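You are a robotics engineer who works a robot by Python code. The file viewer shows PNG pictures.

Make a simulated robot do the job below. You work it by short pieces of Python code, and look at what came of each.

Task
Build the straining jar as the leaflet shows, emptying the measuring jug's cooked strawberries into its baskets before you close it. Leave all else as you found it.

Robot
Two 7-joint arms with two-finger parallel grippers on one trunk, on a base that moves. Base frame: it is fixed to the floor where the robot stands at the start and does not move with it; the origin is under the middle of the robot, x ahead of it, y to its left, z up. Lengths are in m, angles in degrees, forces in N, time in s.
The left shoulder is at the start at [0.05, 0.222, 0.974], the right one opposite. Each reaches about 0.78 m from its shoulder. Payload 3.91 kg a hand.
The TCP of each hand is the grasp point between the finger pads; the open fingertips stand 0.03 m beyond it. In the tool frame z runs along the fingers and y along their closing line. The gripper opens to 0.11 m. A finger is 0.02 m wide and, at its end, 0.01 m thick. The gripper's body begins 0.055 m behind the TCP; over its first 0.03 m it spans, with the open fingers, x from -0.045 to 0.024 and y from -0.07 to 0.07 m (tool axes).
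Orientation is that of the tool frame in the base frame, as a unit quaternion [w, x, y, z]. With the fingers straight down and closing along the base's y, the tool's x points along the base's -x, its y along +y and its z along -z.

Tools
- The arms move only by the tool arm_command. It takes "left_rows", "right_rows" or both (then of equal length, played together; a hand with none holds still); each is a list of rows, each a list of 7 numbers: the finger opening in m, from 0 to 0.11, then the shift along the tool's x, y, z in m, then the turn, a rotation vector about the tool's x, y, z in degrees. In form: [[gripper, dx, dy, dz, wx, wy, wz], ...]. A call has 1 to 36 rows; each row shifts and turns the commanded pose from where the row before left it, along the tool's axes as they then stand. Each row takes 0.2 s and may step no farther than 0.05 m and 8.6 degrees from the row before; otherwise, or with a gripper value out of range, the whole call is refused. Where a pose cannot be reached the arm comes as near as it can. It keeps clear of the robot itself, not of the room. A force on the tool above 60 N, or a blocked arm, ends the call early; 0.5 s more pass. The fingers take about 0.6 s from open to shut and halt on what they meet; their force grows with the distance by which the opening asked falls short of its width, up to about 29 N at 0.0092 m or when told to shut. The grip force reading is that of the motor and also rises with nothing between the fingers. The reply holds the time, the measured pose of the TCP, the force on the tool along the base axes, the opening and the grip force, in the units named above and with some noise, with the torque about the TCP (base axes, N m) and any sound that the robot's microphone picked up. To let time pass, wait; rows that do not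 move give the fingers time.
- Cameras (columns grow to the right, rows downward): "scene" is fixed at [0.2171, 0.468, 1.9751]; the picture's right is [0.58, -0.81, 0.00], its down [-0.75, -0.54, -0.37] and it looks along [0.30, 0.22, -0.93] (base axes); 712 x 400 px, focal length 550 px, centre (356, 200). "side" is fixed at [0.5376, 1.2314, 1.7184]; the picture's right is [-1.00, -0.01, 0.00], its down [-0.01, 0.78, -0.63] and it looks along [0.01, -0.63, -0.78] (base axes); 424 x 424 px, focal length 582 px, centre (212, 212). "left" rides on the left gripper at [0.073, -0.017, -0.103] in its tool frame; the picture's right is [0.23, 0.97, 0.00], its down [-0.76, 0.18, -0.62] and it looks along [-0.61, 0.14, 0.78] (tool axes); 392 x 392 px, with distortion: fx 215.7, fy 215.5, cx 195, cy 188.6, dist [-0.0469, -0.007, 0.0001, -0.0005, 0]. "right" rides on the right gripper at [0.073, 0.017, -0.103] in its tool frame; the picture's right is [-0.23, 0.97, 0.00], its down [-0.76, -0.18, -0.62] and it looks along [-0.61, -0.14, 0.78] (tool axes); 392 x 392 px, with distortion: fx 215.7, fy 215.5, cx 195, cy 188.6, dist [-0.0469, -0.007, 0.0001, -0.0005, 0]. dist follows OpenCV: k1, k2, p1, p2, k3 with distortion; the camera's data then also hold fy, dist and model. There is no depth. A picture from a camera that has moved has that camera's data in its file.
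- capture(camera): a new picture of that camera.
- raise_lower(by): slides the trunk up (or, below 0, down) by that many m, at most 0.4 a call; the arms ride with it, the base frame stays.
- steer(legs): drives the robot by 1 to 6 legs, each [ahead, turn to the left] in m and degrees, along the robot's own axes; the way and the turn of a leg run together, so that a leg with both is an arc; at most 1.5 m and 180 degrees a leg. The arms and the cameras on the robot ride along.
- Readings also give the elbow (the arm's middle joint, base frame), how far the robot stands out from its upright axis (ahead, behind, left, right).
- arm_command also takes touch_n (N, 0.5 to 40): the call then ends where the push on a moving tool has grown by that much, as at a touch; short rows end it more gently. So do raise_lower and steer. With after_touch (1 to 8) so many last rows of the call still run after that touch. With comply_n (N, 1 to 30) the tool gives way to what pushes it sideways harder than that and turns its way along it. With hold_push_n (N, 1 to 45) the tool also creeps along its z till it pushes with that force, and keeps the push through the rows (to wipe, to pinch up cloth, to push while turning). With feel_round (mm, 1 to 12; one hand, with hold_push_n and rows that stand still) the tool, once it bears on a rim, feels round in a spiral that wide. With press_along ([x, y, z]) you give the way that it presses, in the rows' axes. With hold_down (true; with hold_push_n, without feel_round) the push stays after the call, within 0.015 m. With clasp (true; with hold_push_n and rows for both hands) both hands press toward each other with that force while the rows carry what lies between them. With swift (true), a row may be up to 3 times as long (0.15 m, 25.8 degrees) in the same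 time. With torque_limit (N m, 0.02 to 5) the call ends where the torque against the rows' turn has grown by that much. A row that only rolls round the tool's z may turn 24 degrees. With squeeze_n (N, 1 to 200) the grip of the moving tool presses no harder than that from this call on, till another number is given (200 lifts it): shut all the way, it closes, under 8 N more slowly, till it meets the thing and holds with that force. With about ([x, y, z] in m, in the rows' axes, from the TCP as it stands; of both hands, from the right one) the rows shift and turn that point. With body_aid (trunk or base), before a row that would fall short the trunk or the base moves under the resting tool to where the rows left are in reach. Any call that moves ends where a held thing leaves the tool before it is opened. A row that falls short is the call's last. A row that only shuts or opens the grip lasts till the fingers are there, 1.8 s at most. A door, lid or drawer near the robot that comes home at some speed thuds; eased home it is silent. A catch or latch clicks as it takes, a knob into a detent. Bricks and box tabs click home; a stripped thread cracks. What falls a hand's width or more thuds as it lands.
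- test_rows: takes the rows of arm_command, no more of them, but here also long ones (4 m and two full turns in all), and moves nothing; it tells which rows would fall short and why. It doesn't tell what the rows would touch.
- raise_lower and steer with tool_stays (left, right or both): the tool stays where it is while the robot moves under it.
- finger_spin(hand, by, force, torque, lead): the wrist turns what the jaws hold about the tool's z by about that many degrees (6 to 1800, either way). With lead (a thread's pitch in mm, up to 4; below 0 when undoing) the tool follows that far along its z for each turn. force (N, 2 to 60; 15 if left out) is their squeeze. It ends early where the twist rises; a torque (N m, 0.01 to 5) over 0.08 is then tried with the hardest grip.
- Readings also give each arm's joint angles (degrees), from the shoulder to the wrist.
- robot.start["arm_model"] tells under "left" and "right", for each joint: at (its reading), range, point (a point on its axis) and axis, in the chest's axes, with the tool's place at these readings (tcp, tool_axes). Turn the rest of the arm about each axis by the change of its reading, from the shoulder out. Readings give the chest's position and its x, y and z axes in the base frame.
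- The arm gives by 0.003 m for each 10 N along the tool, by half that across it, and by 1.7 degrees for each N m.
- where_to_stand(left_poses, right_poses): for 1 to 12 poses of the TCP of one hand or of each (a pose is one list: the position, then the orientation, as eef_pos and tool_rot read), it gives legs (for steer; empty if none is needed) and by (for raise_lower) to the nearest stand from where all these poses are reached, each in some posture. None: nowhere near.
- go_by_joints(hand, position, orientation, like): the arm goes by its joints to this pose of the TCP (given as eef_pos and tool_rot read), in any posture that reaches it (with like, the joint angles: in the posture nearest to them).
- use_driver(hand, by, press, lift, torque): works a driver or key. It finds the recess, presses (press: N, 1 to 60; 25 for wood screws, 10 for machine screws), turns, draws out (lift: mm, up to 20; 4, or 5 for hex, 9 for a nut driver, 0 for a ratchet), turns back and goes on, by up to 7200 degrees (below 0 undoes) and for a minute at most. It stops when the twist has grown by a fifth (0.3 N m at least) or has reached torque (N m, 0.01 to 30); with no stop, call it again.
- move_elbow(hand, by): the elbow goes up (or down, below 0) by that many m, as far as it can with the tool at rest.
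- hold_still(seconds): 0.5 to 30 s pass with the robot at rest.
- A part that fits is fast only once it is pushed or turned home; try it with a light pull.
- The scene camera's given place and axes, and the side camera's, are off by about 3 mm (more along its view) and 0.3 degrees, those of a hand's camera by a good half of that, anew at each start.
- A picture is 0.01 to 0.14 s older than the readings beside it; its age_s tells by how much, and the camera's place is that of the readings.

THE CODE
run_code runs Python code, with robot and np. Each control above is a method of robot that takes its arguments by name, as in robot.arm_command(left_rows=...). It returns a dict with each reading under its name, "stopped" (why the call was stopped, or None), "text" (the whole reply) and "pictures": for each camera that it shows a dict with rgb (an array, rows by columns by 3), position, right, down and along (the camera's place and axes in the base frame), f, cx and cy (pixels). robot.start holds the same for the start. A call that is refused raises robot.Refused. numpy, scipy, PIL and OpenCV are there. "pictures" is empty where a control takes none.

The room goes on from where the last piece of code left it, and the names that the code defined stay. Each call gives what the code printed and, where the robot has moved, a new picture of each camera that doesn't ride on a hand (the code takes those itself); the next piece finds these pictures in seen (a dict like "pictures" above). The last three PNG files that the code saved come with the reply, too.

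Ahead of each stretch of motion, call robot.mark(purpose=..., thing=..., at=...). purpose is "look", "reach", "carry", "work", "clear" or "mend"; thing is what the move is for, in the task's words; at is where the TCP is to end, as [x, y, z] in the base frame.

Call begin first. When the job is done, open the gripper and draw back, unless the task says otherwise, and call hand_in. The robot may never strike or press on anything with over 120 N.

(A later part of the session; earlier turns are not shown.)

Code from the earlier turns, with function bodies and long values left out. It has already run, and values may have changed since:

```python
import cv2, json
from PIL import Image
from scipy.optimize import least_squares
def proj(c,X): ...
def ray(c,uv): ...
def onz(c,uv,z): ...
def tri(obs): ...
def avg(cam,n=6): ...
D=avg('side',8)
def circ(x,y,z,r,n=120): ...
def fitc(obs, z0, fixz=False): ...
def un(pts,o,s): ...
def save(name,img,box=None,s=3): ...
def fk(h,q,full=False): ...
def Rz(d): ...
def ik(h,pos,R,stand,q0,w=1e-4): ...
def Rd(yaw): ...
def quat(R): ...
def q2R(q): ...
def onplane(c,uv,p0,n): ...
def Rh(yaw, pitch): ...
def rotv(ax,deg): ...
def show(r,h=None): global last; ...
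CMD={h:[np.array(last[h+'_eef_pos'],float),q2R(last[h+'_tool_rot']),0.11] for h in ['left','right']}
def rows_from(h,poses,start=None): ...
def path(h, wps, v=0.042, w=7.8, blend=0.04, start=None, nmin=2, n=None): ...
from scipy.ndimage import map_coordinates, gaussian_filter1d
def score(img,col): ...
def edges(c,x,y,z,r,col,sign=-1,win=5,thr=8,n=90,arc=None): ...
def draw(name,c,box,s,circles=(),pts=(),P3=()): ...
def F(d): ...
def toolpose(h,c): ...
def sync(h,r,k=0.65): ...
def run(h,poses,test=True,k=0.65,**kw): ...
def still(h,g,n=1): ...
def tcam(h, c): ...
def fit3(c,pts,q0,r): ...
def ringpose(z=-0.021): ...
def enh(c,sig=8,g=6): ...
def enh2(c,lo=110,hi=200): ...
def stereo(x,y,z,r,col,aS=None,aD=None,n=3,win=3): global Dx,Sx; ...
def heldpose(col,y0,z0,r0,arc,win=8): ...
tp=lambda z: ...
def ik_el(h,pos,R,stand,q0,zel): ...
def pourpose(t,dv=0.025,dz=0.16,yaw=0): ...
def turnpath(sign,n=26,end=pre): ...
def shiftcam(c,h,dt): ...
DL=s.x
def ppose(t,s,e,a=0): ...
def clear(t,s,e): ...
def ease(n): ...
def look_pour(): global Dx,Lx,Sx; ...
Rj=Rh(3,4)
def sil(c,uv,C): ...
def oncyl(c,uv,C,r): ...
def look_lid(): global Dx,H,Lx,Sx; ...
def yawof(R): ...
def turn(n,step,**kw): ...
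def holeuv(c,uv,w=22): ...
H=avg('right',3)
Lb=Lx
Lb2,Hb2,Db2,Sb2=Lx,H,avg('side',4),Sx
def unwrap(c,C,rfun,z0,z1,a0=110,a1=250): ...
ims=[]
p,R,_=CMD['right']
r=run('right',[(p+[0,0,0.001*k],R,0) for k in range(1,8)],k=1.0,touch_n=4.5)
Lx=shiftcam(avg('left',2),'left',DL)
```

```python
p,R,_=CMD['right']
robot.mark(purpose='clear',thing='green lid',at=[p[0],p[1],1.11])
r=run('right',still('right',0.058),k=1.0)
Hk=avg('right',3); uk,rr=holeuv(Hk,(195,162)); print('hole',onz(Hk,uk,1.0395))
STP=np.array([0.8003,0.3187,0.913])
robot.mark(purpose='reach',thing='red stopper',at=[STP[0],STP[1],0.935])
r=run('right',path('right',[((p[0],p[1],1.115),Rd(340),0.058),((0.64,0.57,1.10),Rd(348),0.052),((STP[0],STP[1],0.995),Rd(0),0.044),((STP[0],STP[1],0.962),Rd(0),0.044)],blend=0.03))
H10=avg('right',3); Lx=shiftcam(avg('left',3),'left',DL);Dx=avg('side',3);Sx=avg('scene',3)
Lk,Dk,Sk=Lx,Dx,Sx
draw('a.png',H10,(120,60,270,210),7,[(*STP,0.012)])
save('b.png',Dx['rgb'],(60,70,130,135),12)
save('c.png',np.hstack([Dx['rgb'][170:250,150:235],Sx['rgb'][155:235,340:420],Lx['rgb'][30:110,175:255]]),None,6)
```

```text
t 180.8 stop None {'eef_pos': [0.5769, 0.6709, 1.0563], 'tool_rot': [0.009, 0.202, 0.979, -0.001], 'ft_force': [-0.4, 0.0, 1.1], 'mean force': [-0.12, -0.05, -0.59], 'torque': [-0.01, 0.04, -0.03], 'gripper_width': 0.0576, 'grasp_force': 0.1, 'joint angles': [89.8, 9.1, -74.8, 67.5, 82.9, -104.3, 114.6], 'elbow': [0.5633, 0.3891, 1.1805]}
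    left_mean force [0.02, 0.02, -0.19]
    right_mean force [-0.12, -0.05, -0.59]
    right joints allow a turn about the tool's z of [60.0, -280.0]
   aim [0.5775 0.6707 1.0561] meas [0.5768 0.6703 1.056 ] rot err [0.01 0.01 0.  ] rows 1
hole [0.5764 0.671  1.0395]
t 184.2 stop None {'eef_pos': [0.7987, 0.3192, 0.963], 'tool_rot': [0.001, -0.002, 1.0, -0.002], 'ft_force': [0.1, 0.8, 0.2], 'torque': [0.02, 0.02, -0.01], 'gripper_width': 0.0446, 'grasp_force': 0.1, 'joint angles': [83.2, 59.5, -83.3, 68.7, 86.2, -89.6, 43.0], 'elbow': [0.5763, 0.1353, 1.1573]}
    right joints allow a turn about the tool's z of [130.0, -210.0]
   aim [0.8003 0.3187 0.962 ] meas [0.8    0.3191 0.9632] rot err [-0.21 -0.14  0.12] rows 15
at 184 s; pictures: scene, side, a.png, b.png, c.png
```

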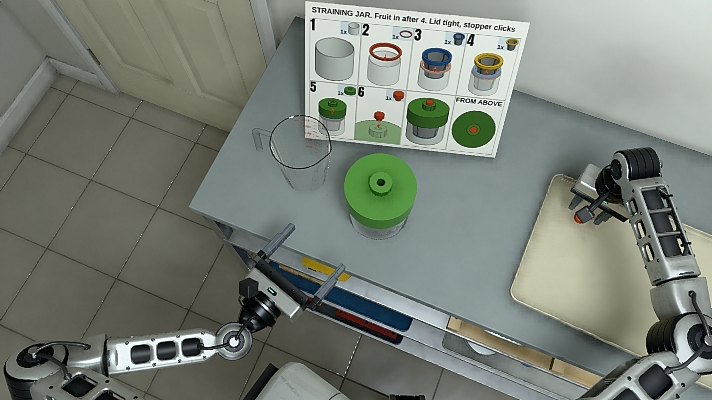

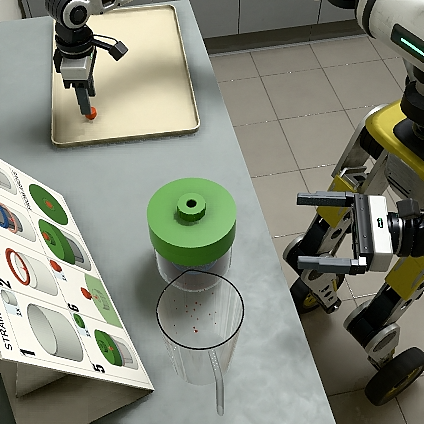

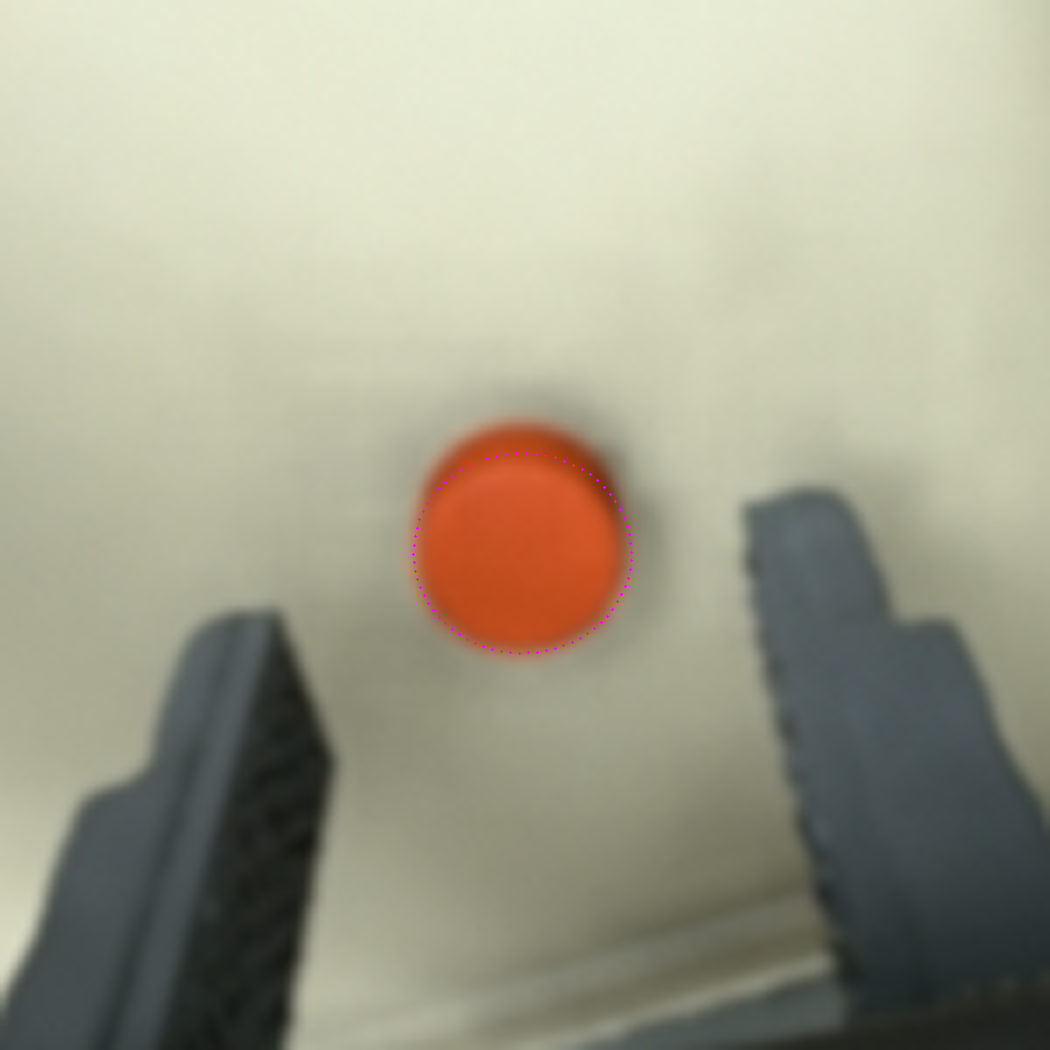

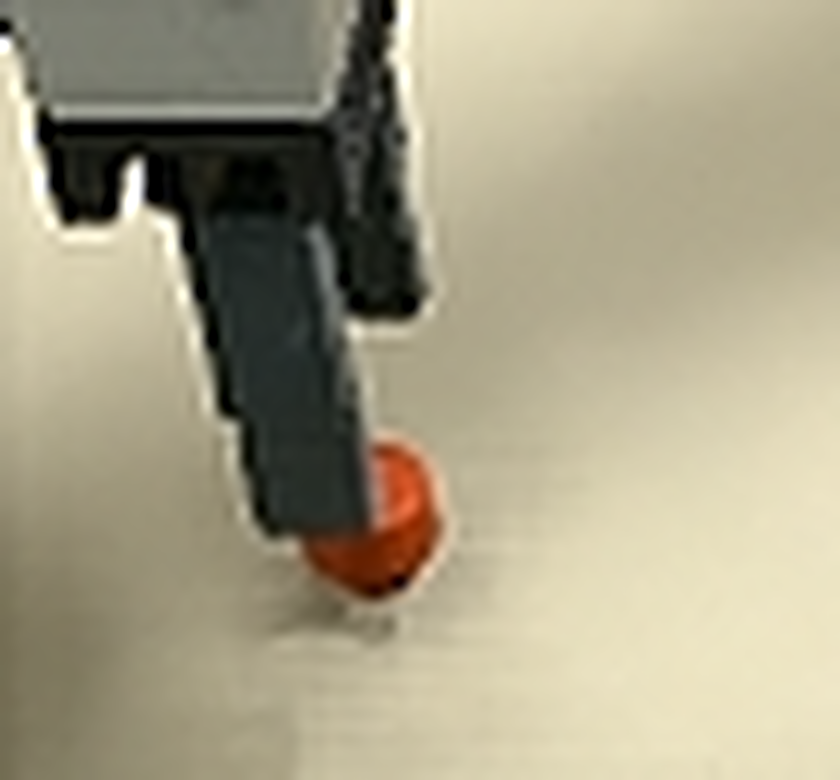

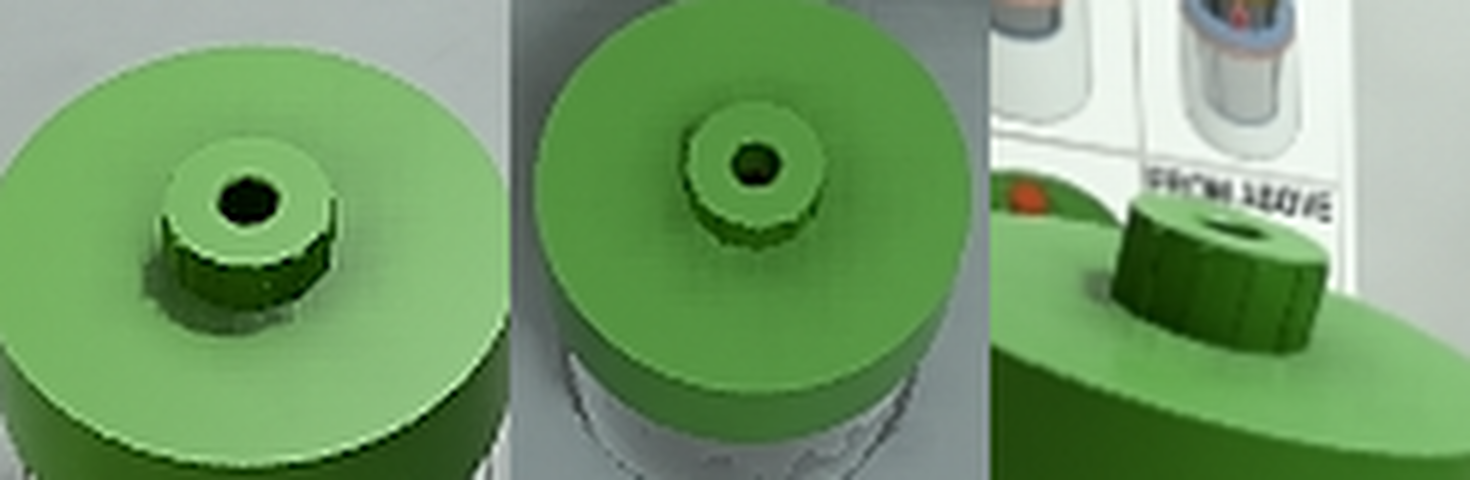

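```python
X,res=tri([(H10,(120+521/7,60+556/7)),(D,(30+303/5,552/5))]); print(X,res)
HOLE_S=tri([(Dk,(150+249/6,170+201/6)),(Sk,(340+(756-510)/6,155+164/6))]); print('hole stereo',HOLE_S)
print('hole L+D',tri([(Dk,(150+249/6,170+201/6)),(Lk,(175+(1234-990)/6,30+227/6))]))
X=onz(H10,(120+521/7,60+556/7),0.9127); dd=CMD['right'][0]-toolpose('right',H10)[0]; print(X,dd)
t=X+dd+[0,0,0.022]
r=run('right',path('right',[(t,Rd(0),0.036)],v=0.011))
H11=avg('right',3); T=tcam('right',H11)
draw('a.png',T,(140,90,250,200),9,[(0,0,-0.022,0.0118),(0,0,-0.034,0.0118)])
```

```text
[0.8005 0.3185 0.9112] [array([-0.04, -0.66]), array([-0.22, -0.07])]
hole stereo (array([0.5767, 0.6696, 1.0382]), [array([-0.58, -0.23]), array([-0.41,  0.33])])
hole L+D (array([0.5756, 0.6718, 1.0426]), [array([ 0.05, -0.93]), array([-1.11,  0.57])])
[0.8003 0.3186 0.9127] [-0.0011 -0.     -0.0007]
t 185.7 stop None {'eef_pos': [0.8002, 0.3189, 0.9342], 'tool_rot': [0.001, -0.001, 1.0, -0.003], 'ft_force': [0.2, 0.7, -0.6], 'torque': [-0.01, 0.02, -0.03], 'gripper_width': 0.0367, 'grasp_force': 0.1, 'joint angles': [79.7, 59.1, -83.5, 68.0, 85.7, -86.0, 42.8], 'elbow': [0.5784, 0.1405, 1.1454]}
    right joints allow a turn about the tool's z of [130.0, -210.0]
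   aim [0.7992 0.3186 0.934 ] meas [0.8    0.3188 0.9339] rot err [-0.35 -0.1   0.09] rows 5
at 186 s; pictures: scene, side, a.png
```

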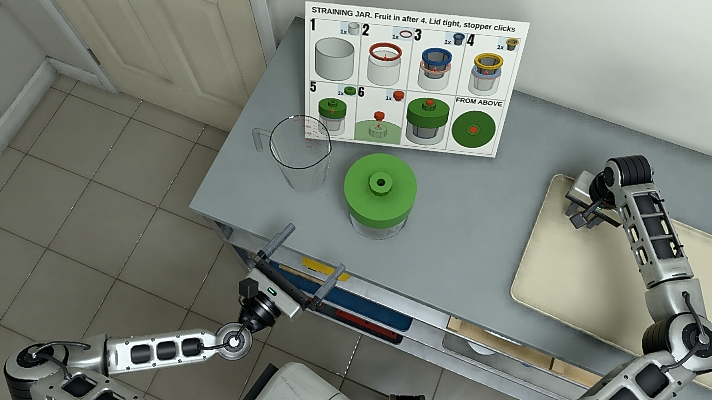

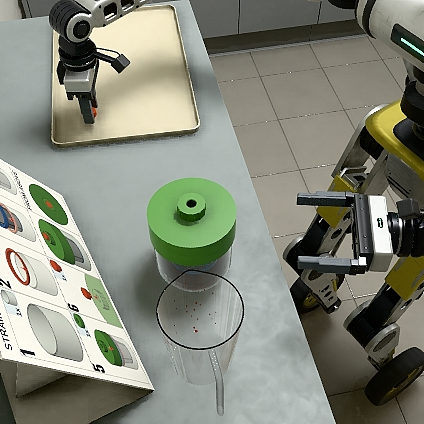

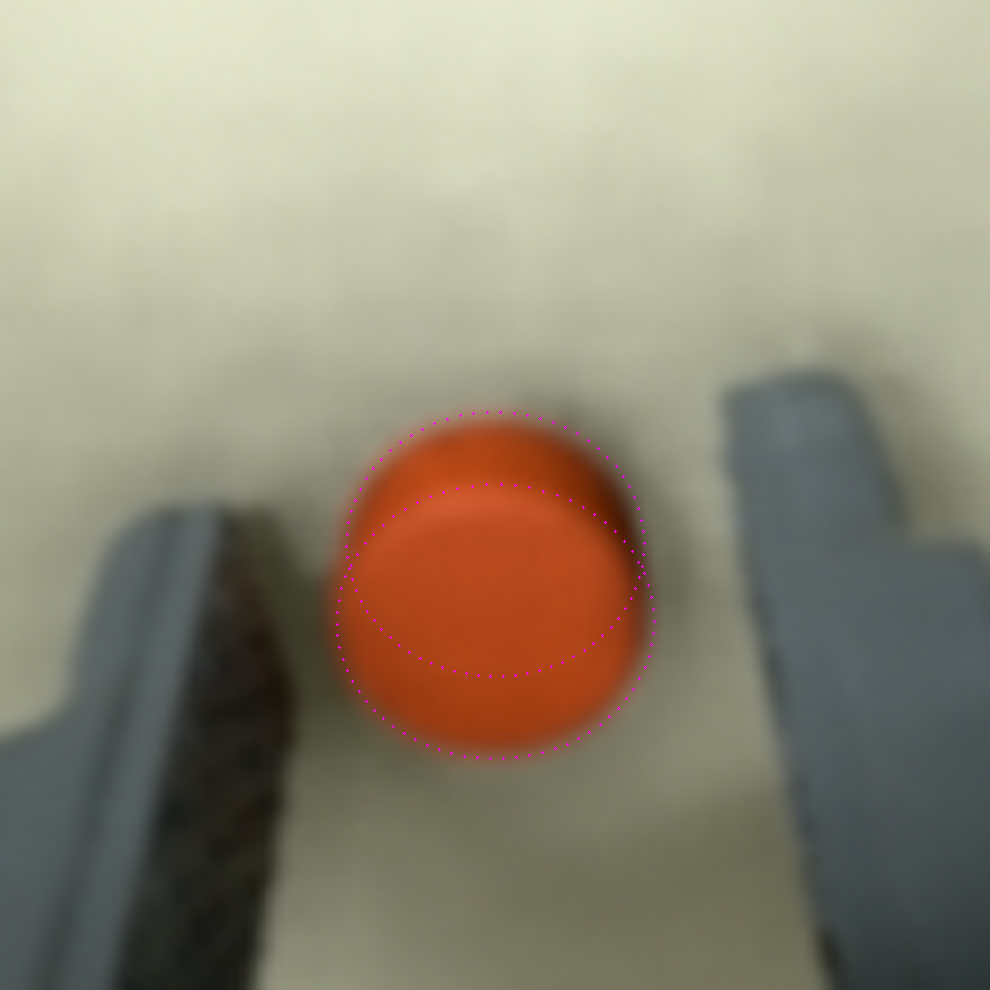

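```python
r=run('right',still('right',0.0),squeeze_n=22)
assert r['right_gripper_width']>0.018
H12=avg('right',2)
HOLE=np.array([0.5767,0.6707,1.040])
robot.mark(purpose='carry',thing='red stopper',at=[HOLE[0],HOLE[1],1.073])
p=CMD['right'][0]
r=run('right',path('right',[((p[0],p[1],0.985),Rd(0),0),((0.64,0.57,1.112),Rd(0),0),((HOLE[0],HOLE[1],1.112),Rd(0),0),((HOLE[0],HOLE[1],1.088),Rd(0),0)],v=0.034,blend=0.03))
def look_stop():
    global Lx,Dx,Sx,H
    Lx=shiftcam(avg('left',3),'left',DL);Dx=avg('side',3);Sx=avg('scene',3);H=avg('right',3)
    draw('a.png',H,(140,80,250,200),8,[(*HOLE,0.0218),(*HOLE,0.0079)])
    save('b.png',Lx['rgb'],(180,25,260,95),14)
    save('c.png',np.hstack([Dx['rgb'][160:240,150:235],Sx['rgb'][145:225,340:420]]),None,8)
look_stop()
```

```text
t 186.5 stop None {'eef_pos': [0.8005, 0.3189, 0.9342], 'tool_rot': [-0.001, -0.002, 1.0, 0.001], 'ft_force': [-0.5, -0.3, 0.7], 'mean force': [-0.07, -0.22, 0.09], 'torque': [-0.01, 0.01, 0.0], 'gripper_width': 0.0225, 'grasp_force': 19.8, 'joint angles': [79.6, 59.1, -83.3, 67.8, 86.1, -86.0, 42.4], 'elbow': [0.5784, 0.1405, 1.1454]}
    left_mean force [-0.01, -0.25, 0.01]
    right_mean force [-0.07, -0.22, 0.09]
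    right joints allow a turn about the tool's z of [130.0, -210.0]
   aim [0.7997 0.3187 0.9339] meas [0.8005 0.3188 0.9347] rot err [0.34 0.21 0.12] rows 1
t 190.3 stop None {'eef_pos': [0.577, 0.6698, 1.0862], 'tool_rot': [-0.001, -0.002, 1.0, 0.001], 'ft_force': [0.4, -0.4, -0.1], 'torque': [0.05, 0.01, 0.01], 'gripper_width': 0.0224, 'grasp_force': 20.0, 'joint angles': [99.2, 9.4, -84.3, 64.7, 95.3, -100.3, 90.3], 'elbow': [0.5572, 0.3882, 1.2241]}
    right joints allow a turn about the tool's z of [80.0, -260.0]
   aim [0.5767 0.6707 1.088 ] meas [0.5768 0.6701 1.087 ] rot err [0.08 0.13 0.18] rows 17
at 190 s; pictures: scene, side, a.png, b.png, c.png
```

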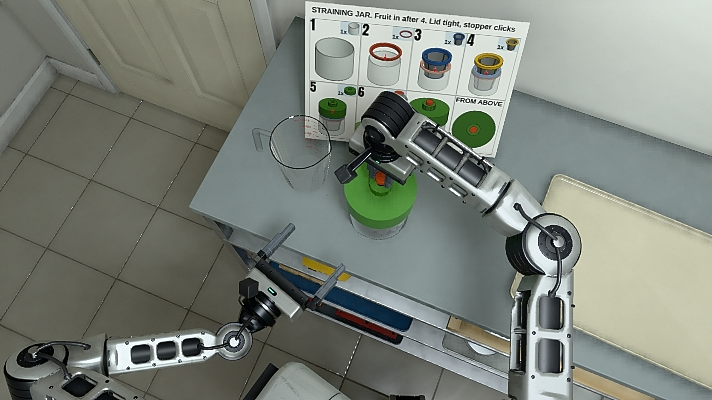

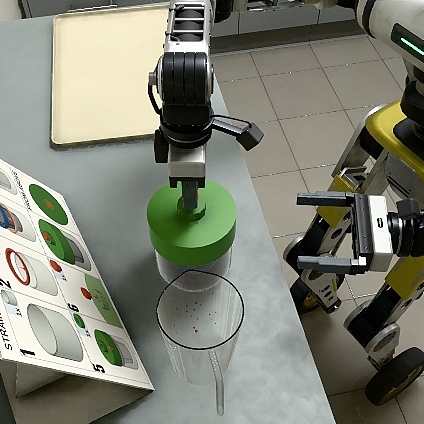

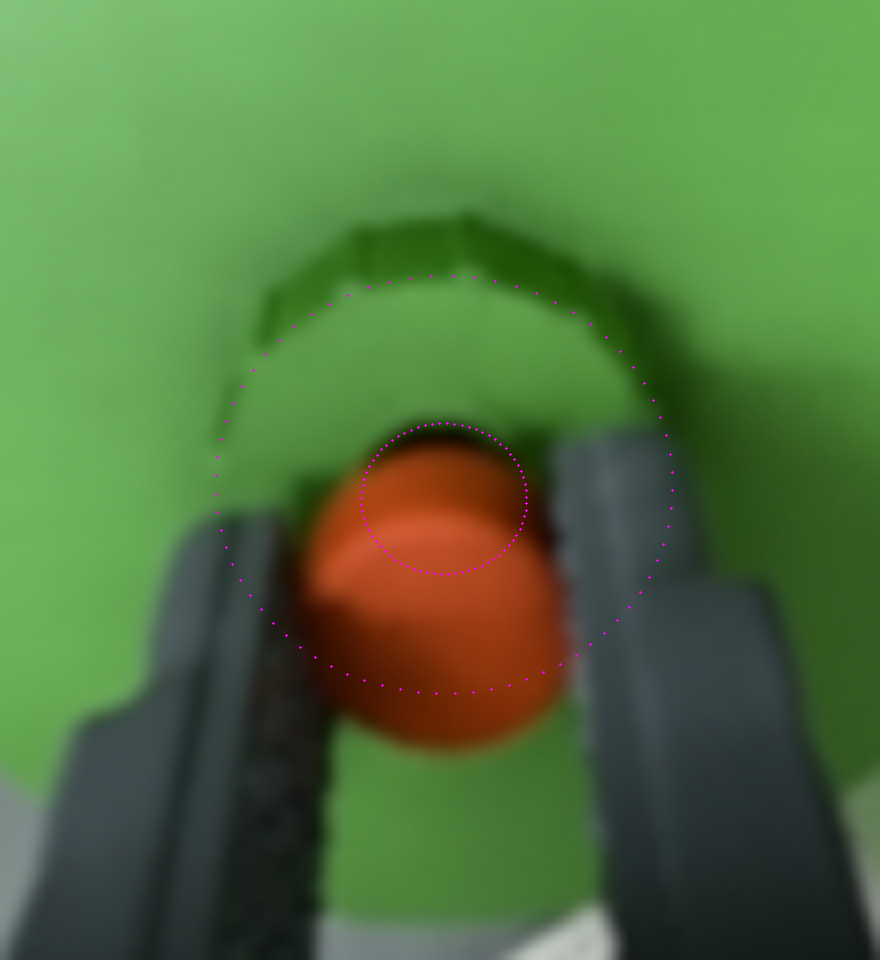

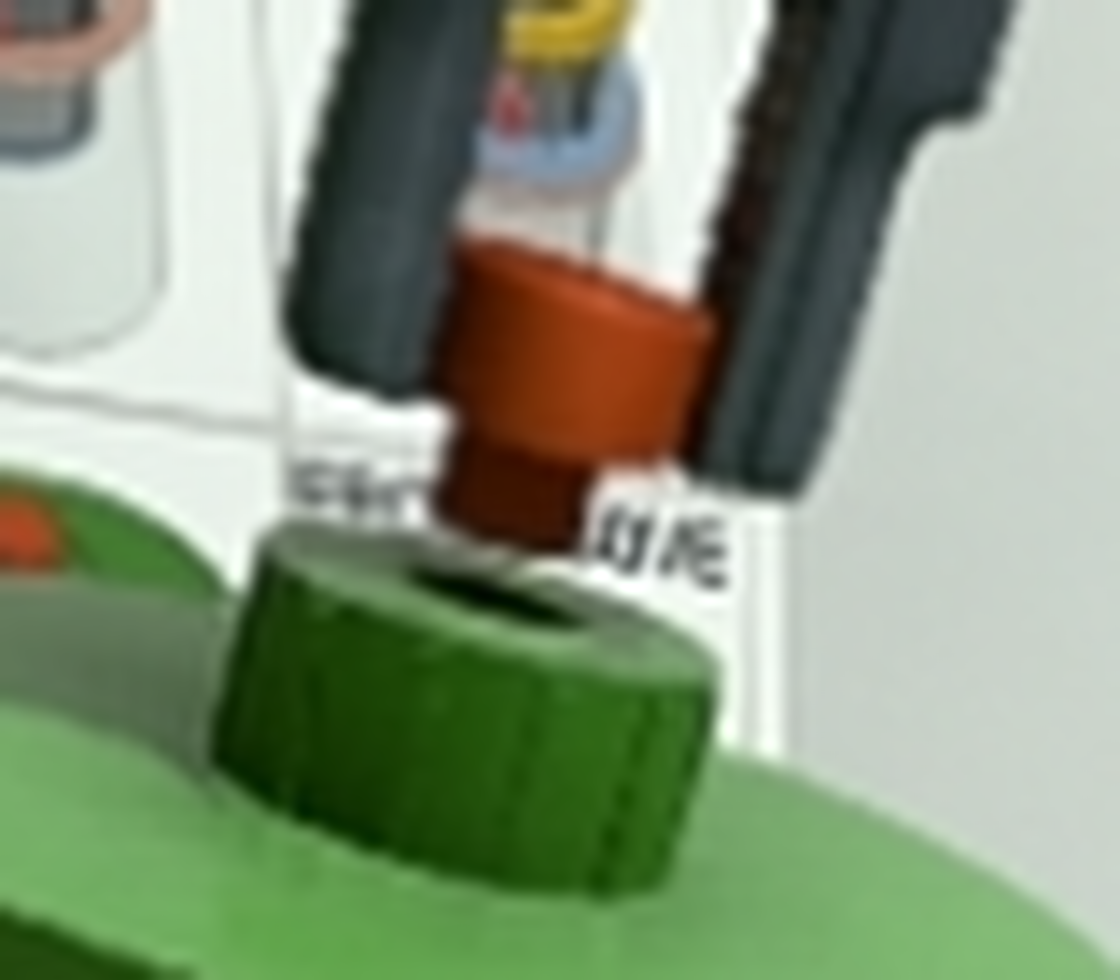

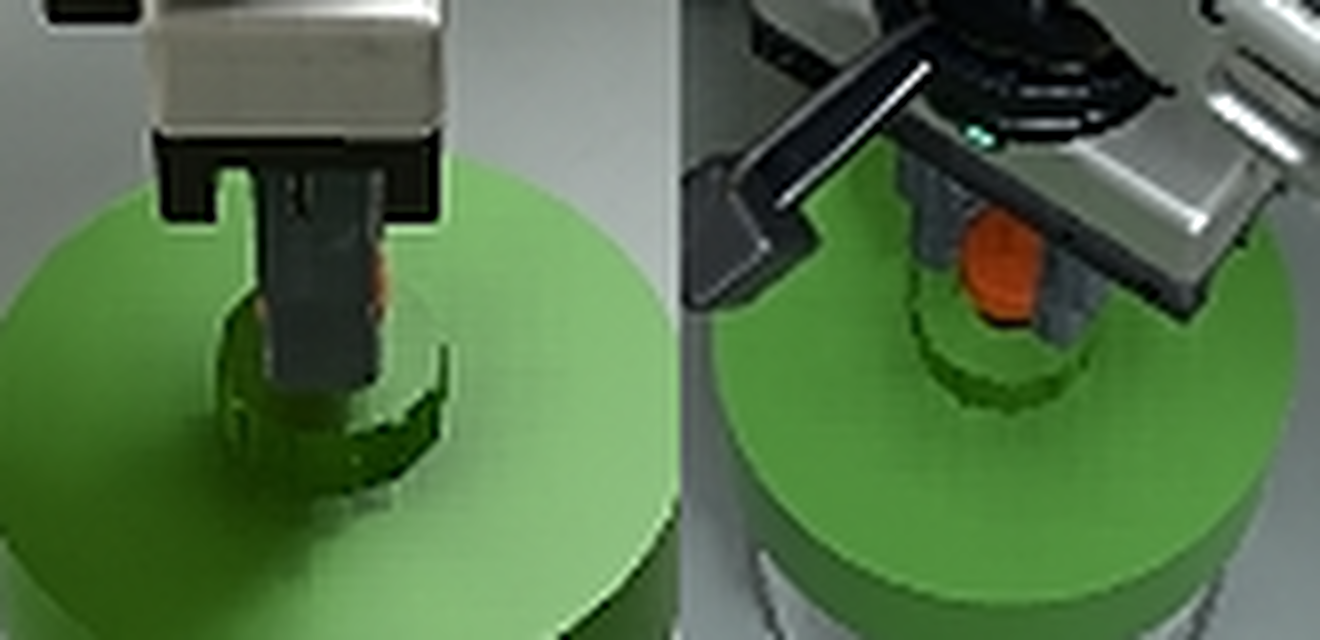

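```python
p,R,_=CMD['right']; t=p+[-0.0007,-0.0001,0]
robot.mark(purpose='work',thing='red stopper',at=[t[0],t[1],1.072])
r=run('right',[(t+[0,0,-0.0015*k],Rd(0),0) for k in range(1,17)],k=1.0,touch_n=20,squeeze_n=200)
print(r['text'][:200], r['text'][-200:])
look_stop()
```

```text
t 194.4 stop stopped in row 16 (right hand): the force on the tool changed by as much as was asked; the commanded pose now lies on the row's line, as far along as the tool got {'eef_pos': [0.5767, 0.6702, 1.073], 'tool_rot': [-0.001, 0.003, 1.0, 0.0], 'ft_force': [-0.8, -1.0, 3.2], 'torque': [-0.03, 0.02, -0.01], 'gripper_width': 0.0223, 'grasp_force': 28.8, 'joint angles': [97.6, 9.7, -84.4, 65.5, 94.1, -99.4, 91.0], 'elbow': [0.5592, 0.3879, 1.2174]}
    right joints allow a turn about the tool's z of [80.0, -260.0]
    stopped in row 16 (right hand) the force on the tool changed by as much as was asked; the commanded pose now lies on the row's line, as far along as the tool got
   aim [0.5761 0.6702 1.0633] meas [0.5766 0.6706 1.0749] rot err [-0.02  0.08 -0.34] rows 16
time_s: 194.4
left_eef_pos: [0.3866, 0.7007, 1.0204]
left_tool_rot: [0.024, 0.718, -0.026, 0.695]
left_ft_force: [0.7, 0.1, -0.1]
left_torque: [0.02, 0.01, 0.0]
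left_gripper_width: 0.1098
left_grasp_f .8276, 0.0], [-0.0003, -0.0001, 1.0]]
stopped in row 16 (right hand): the force on the tool changed by as much as was asked; the commanded pose now lies on the row's line, as far along as the tool got
at 194 s; pictures: scene, side, a.png, b.png, c.png
```

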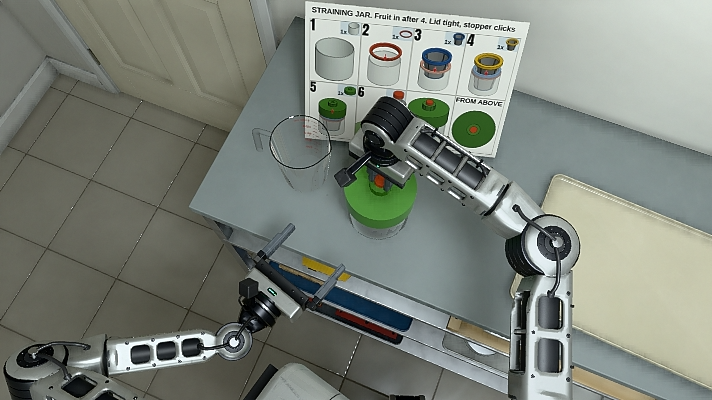

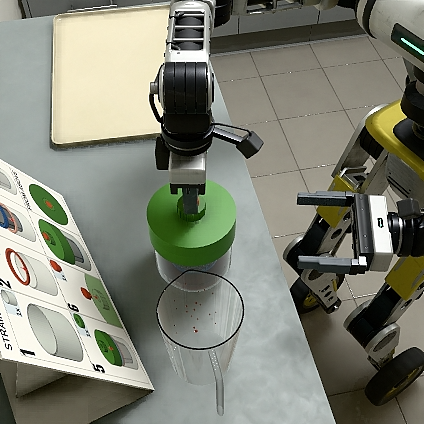

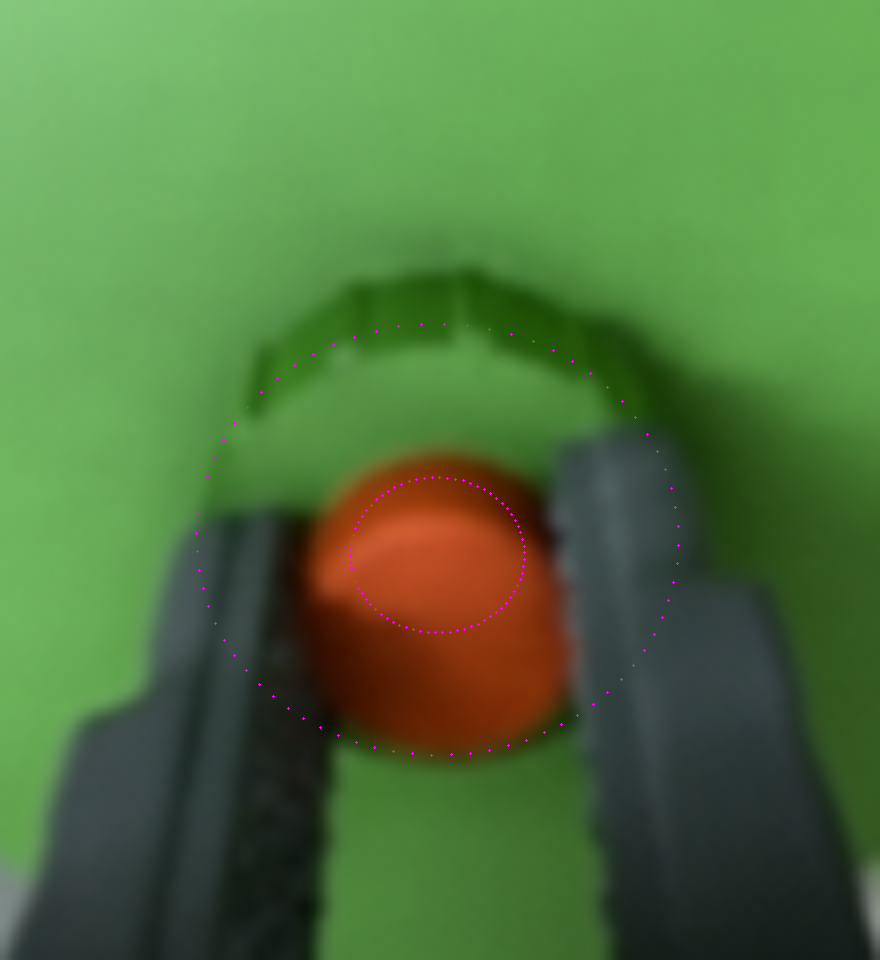

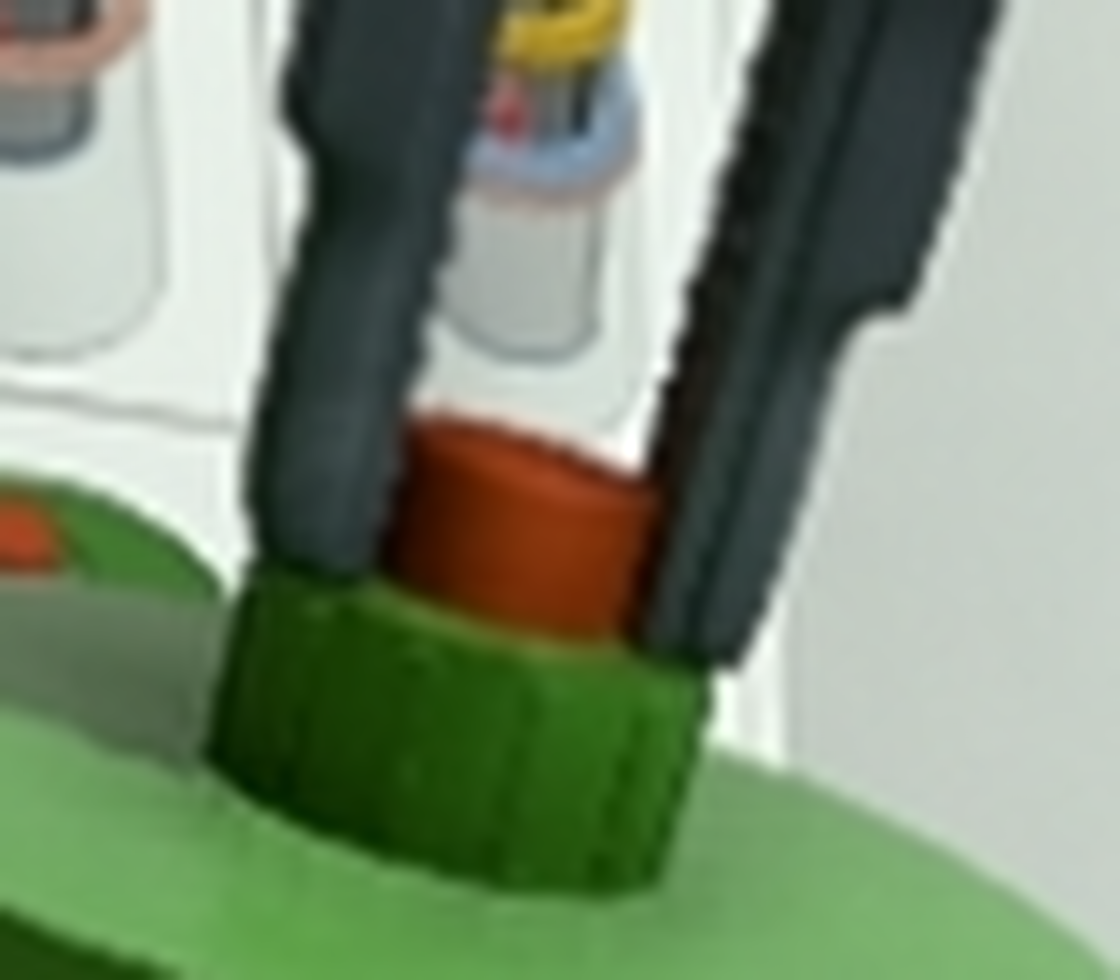

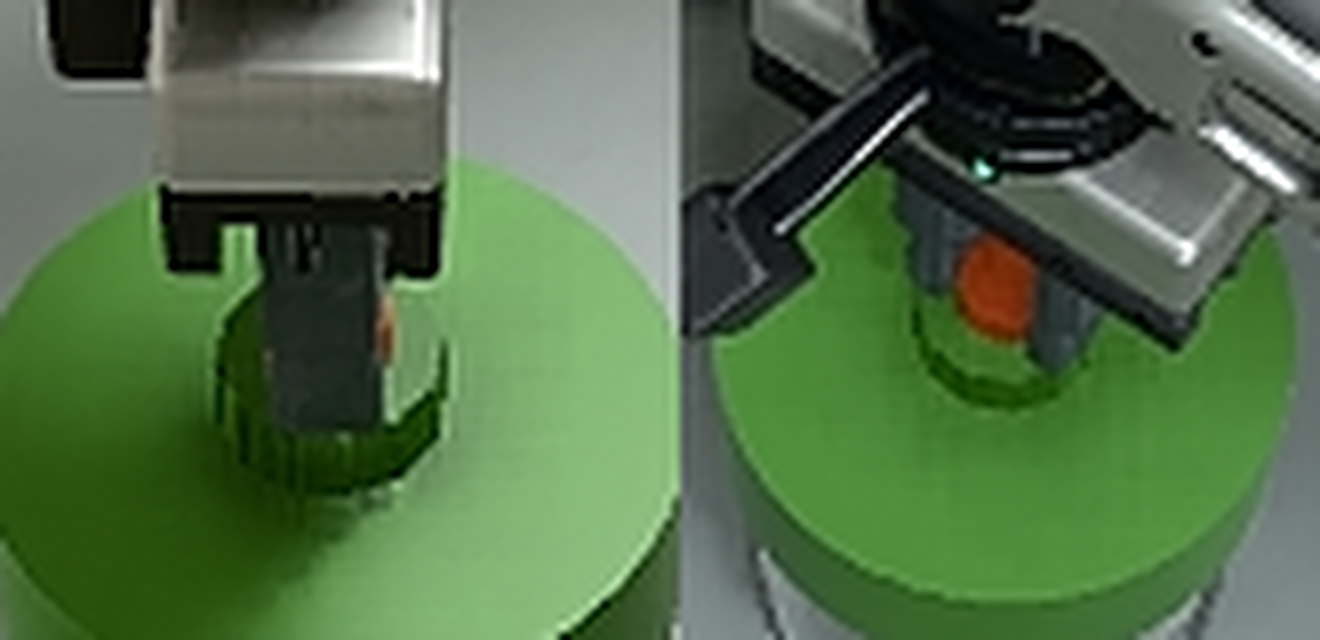

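```python
print(last['text'][-900:])
Lx=shiftcam(avg('left',8),'left',DL)
im=Lx['rgb'][48:80,200:235].astype(float); im=np.clip((im/255)**0.6*255,0,255).astype(np.uint8)
save('a.png',im,None,28)
```

```text
0.1
left_joint angles: [59.0, 68.2, -99.6, 141.7, -50.3, -42.1, -72.2]
left_elbow: [-0.0122, 0.8986, 1.1031]
right_eef_pos: [0.5767, 0.6702, 1.073]
right_tool_rot: [-0.001, 0.003, 1.0, 0.0]
right_ft_force: [-0.8, -1.0, 3.2]
right_torque: [-0.03, 0.02, -0.01]
right_gripper_width: 0.0223
right_grasp_force: 28.8
right_joint angles: [97.6, 9.7, -84.4, 65.5, 94.1, -99.4, 91.0]
right_elbow: [0.5592, 0.3879, 1.2174]
right joints allow a turn about the tool's z of: [80.0, -260.0]
trunk travel left (down, up): [-0.416, 0.066]
robot x, y, heading: [0.1342, 0.4024, 34.2]
stands out: [0.568, 0.293, 0.549, 0.318]
chest position: [0.1333, 0.4019, 1.1742]
chest axes: [[0.8276, 0.5614, 0.0003], [-0.5614, 0.8276, 0.0], [-0.0003, -0.0001, 1.0]]
stopped in row 16 (right hand): the force on the tool changed by as much as was asked; the commanded pose now lies on the row's line, as far along as the tool got
at 194 s; pictures: a.png
```

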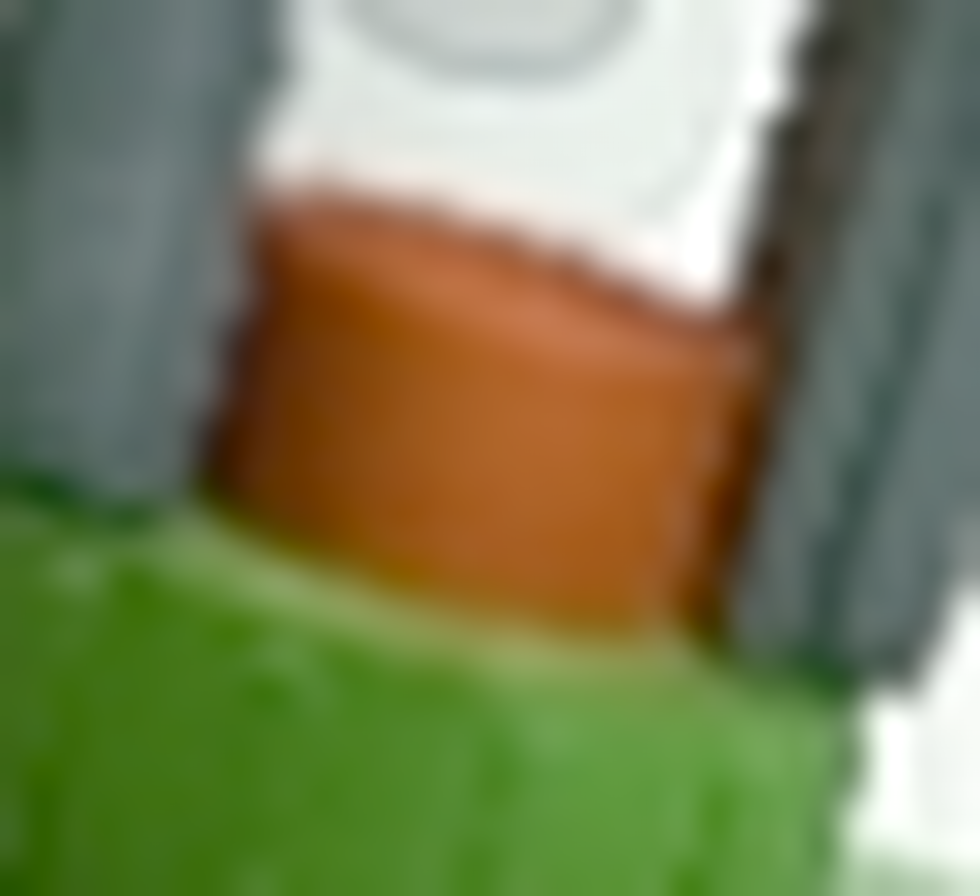

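```python
p,R,_=CMD['right']; Lp=Lx
r=run('right',[(p+[0,0,0.001*k],R,0) for k in range(1,9)],k=1.0,touch_n=7)
look_stop()
```

```text
t 196.1 stop stopped in row 6 (right hand): the force on the tool changed by as much as was asked; the commanded pose now lies on the row's line, as far along as the tool got {'eef_pos': [0.5759, 0.6719, 1.0748], 'tool_rot': [-0.001, 0.004, 1.0, 0.0], 'ft_force': [0.0, -0.2, 1.4], 'torque': [-0.03, -0.01, -0.02], 'gripper_width': 0.0223, 'grasp_force': 28.5, 'joint angles': [97.7, 9.5, -84.2, 65.1, 94.1, -99.7, 90.9], 'elbow': [0.5598, 0.392, 1.2157]}
    right joints allow a turn about the tool's z of [80.0, -260.0]
    stopped in row 6 (right hand) the force on the tool changed by as much as was asked; the commanded pose now lies on the row's line, as far along as the tool got
   aim [0.5766 0.6706 1.0829] meas [0.5761 0.6713 1.0748] rot err [-0.03  0.03 -0.08] rows 8
at 196 s; pictures: scene, side, a.png, b.png, c.png
```

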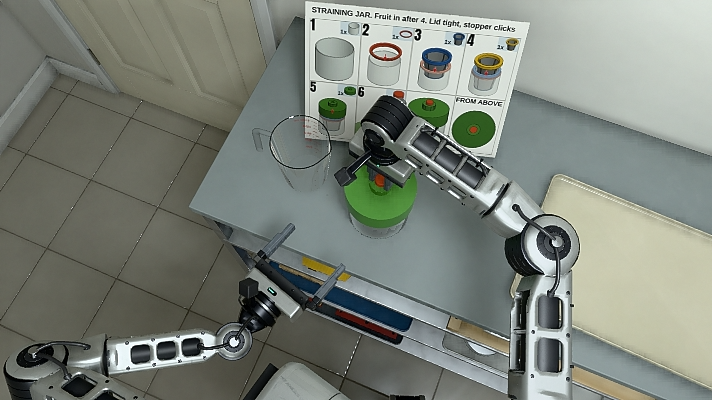

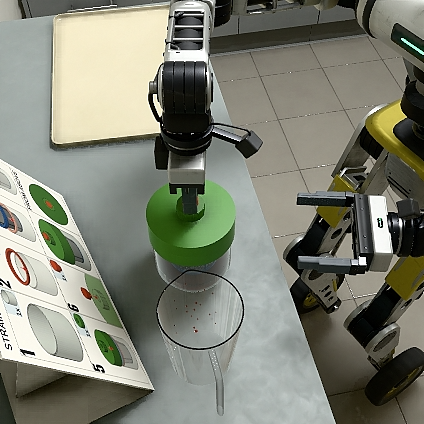

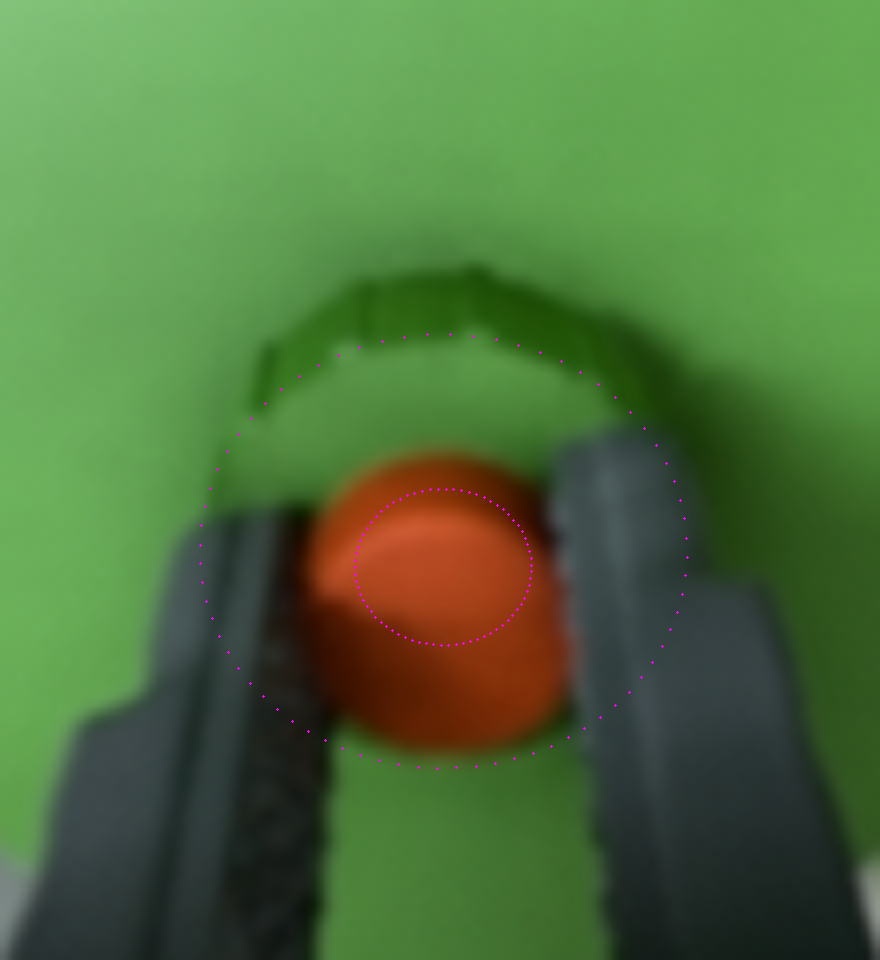

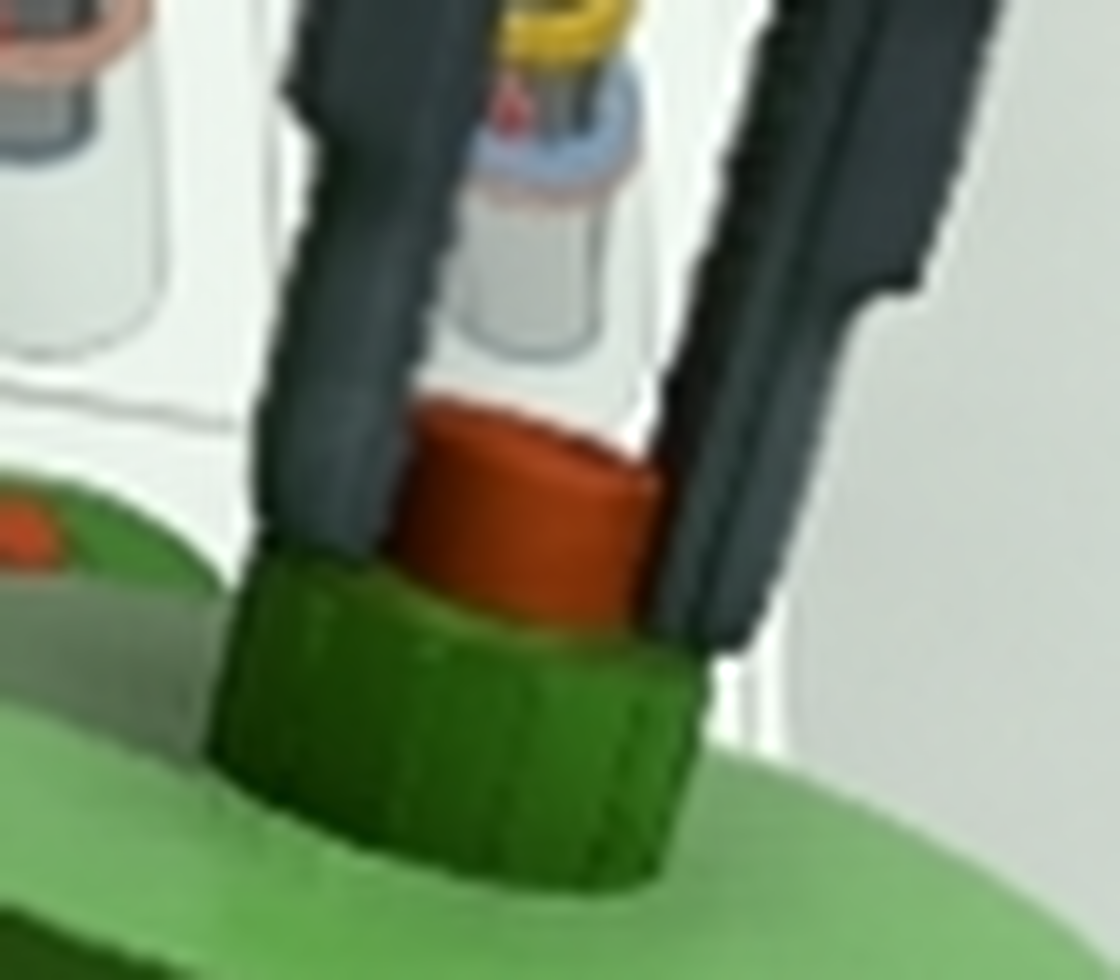

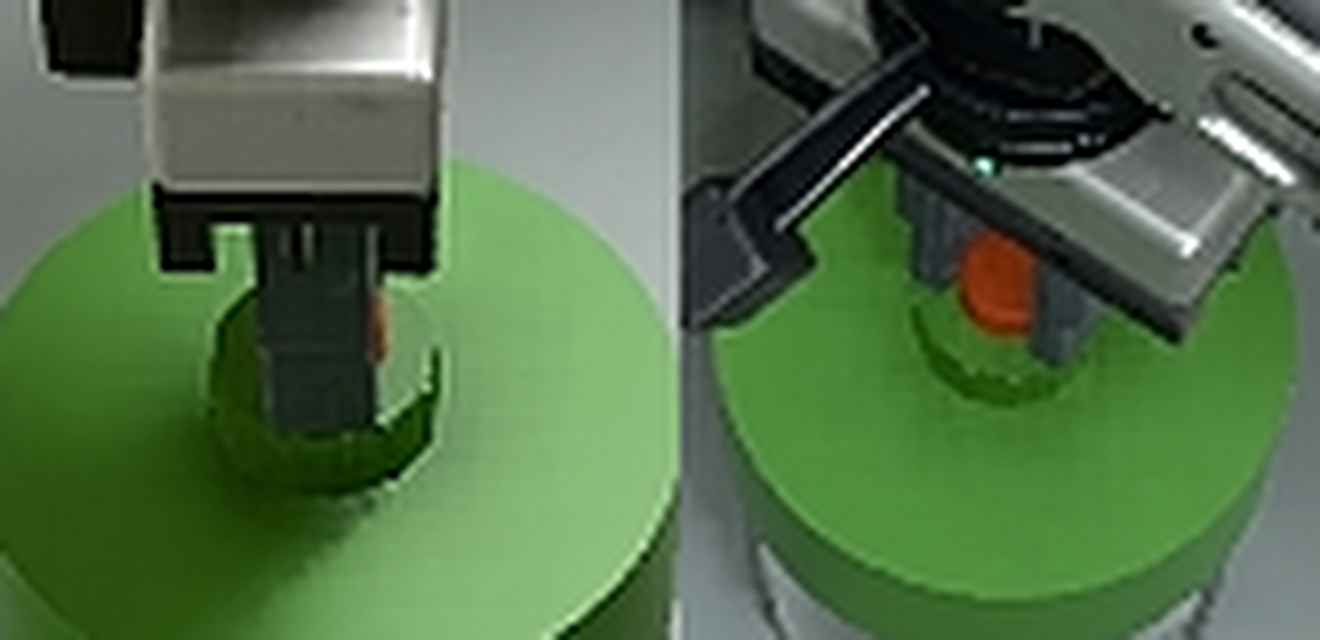

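```python
Lq=Lx
def stoptop(c):
    # height of the stopper's top edge against the white leaflet, and of the knob's foot, in px
    g_=c['rgb'][...,2].astype(float); out=[]
    for x in range(213,223):
        col=g_[52:64,x]; th=(col[0]+col[-2])/2; k=np.argmax(col<th); out.append(52+k-1+(col[k-1]-th)/(col[k-1]-col[k]))
    ref=[]
    for x in range(236,246):
        col=g_[72:90,x]; th=(col[0]+col[-1])/2; k=np.argmax(col<th); ref.append(72+k-1+(col[k-1]-th)/(col[k-1]-col[k]))
    return round(np.mean(out),2),round(np.mean(ref),2),round(np.mean(ref)-np.mean(out),2)
print(stoptop(Lp),stoptop(Lq))
p,R,_=CMD['right']; t=np.array([p[0]+0.0008,p[1]-0.0005,p[2]])
robot.mark(purpose='work',thing='red stopper',at=[t[0],t[1],1.085])
r=run('right',[(p,R,0.032),(p+[0,0,0.006],R,0.032),(t+[0,0,0.018],Rd(0),0.032),(t+[0,0,0.018],Rd(0),0.032),(t+[0,0,0.018],Rd(0),0.0)],k=1.0)
p=CMD['right'][0]
r=run('right',[(p+[0,0,-0.0015*k],Rd(0),0) for k in range(1,18)],k=1.0,touch_n=34)
print(r['text'][-300:])
look_stop(); print(stoptop(Lx))
```

```text
(np.float64(55.69), np.float64(81.9), np.float64(26.22)) (np.float64(54.48), np.float64(81.81), np.float64(27.33))
t 197.7 stop None {'eef_pos': [0.5762, 0.671, 1.0931], 'tool_rot': [0.002, -0.001, 1.0, 0.002], 'ft_force': [-0.1, 0.2, 0.0], 'mean force': [0.06, 0.01, 0.26], 'torque': [0.01, -0.01, -0.01], 'gripper_width': 0.0003, 'grasp_force': 21.2, 'joint angles': [99.2, 9.4, -83.2, 64.7, 94.5, -101.2, 90.4], 'elbow': [0.5573, 0.3892, 1.2207]}
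    left_mean force [-0.42, 0.58, -0.11]
    right_mean force [0.06, 0.01, 0.26]
    right joints allow a turn about the tool's z of [80.0, -260.0]
   aim [0.5769 0.6708 1.0928] meas [0.5766 0.6709 1.0932] rot err [ 0.23 -0.27  0.09] rows 5
t 201.2 stop None {'eef_pos': [0.5762, 0.67, 1.0863], 'tool_rot': [0.003, 0.0, 1.0, 0.006], 'ft_force': [1.2, 0.4, 33.6], 'torque': [-0.14, 0.01, -0.01], 'gripper_width': 0.0003, 'grasp_force': 20.7, 'joint angles': [98.1, 9.7, -83.0, 65.2, 93.6, -100.4, 90.5], 'elbow': [0.5602, 0.387, 1.2201]}
    right joints allow a turn about the tool's z of [80.0, -260.0]
    heard snap
   aim [0.5766 0.6709 1.0677] meas [0.576  0.6705 1.0863] rot err [ 0.65 -0.34 -0.02] rows 17
l's z of: [80.0, -260.0]
trunk travel left (down, up): [-0.416, 0.067]
robot x, y, heading: [0.1342, 0.4024, 34.2]
stands out: [0.567, 0.293, 0.549, 0.319]
chest position: [0.1315, 0.4021, 1.1745]
chest axes: [[0.8276, 0.5613, 0.0026], [-0.5613, 0.8276, -0.0002], [-0.0023, -0.0013, 1.0]]
heard: snap
(np.float64(56.68), np.float64(82.4), np.float64(25.73))
at 201 s; pictures: scene, side, a.png, b.png, c.png
```

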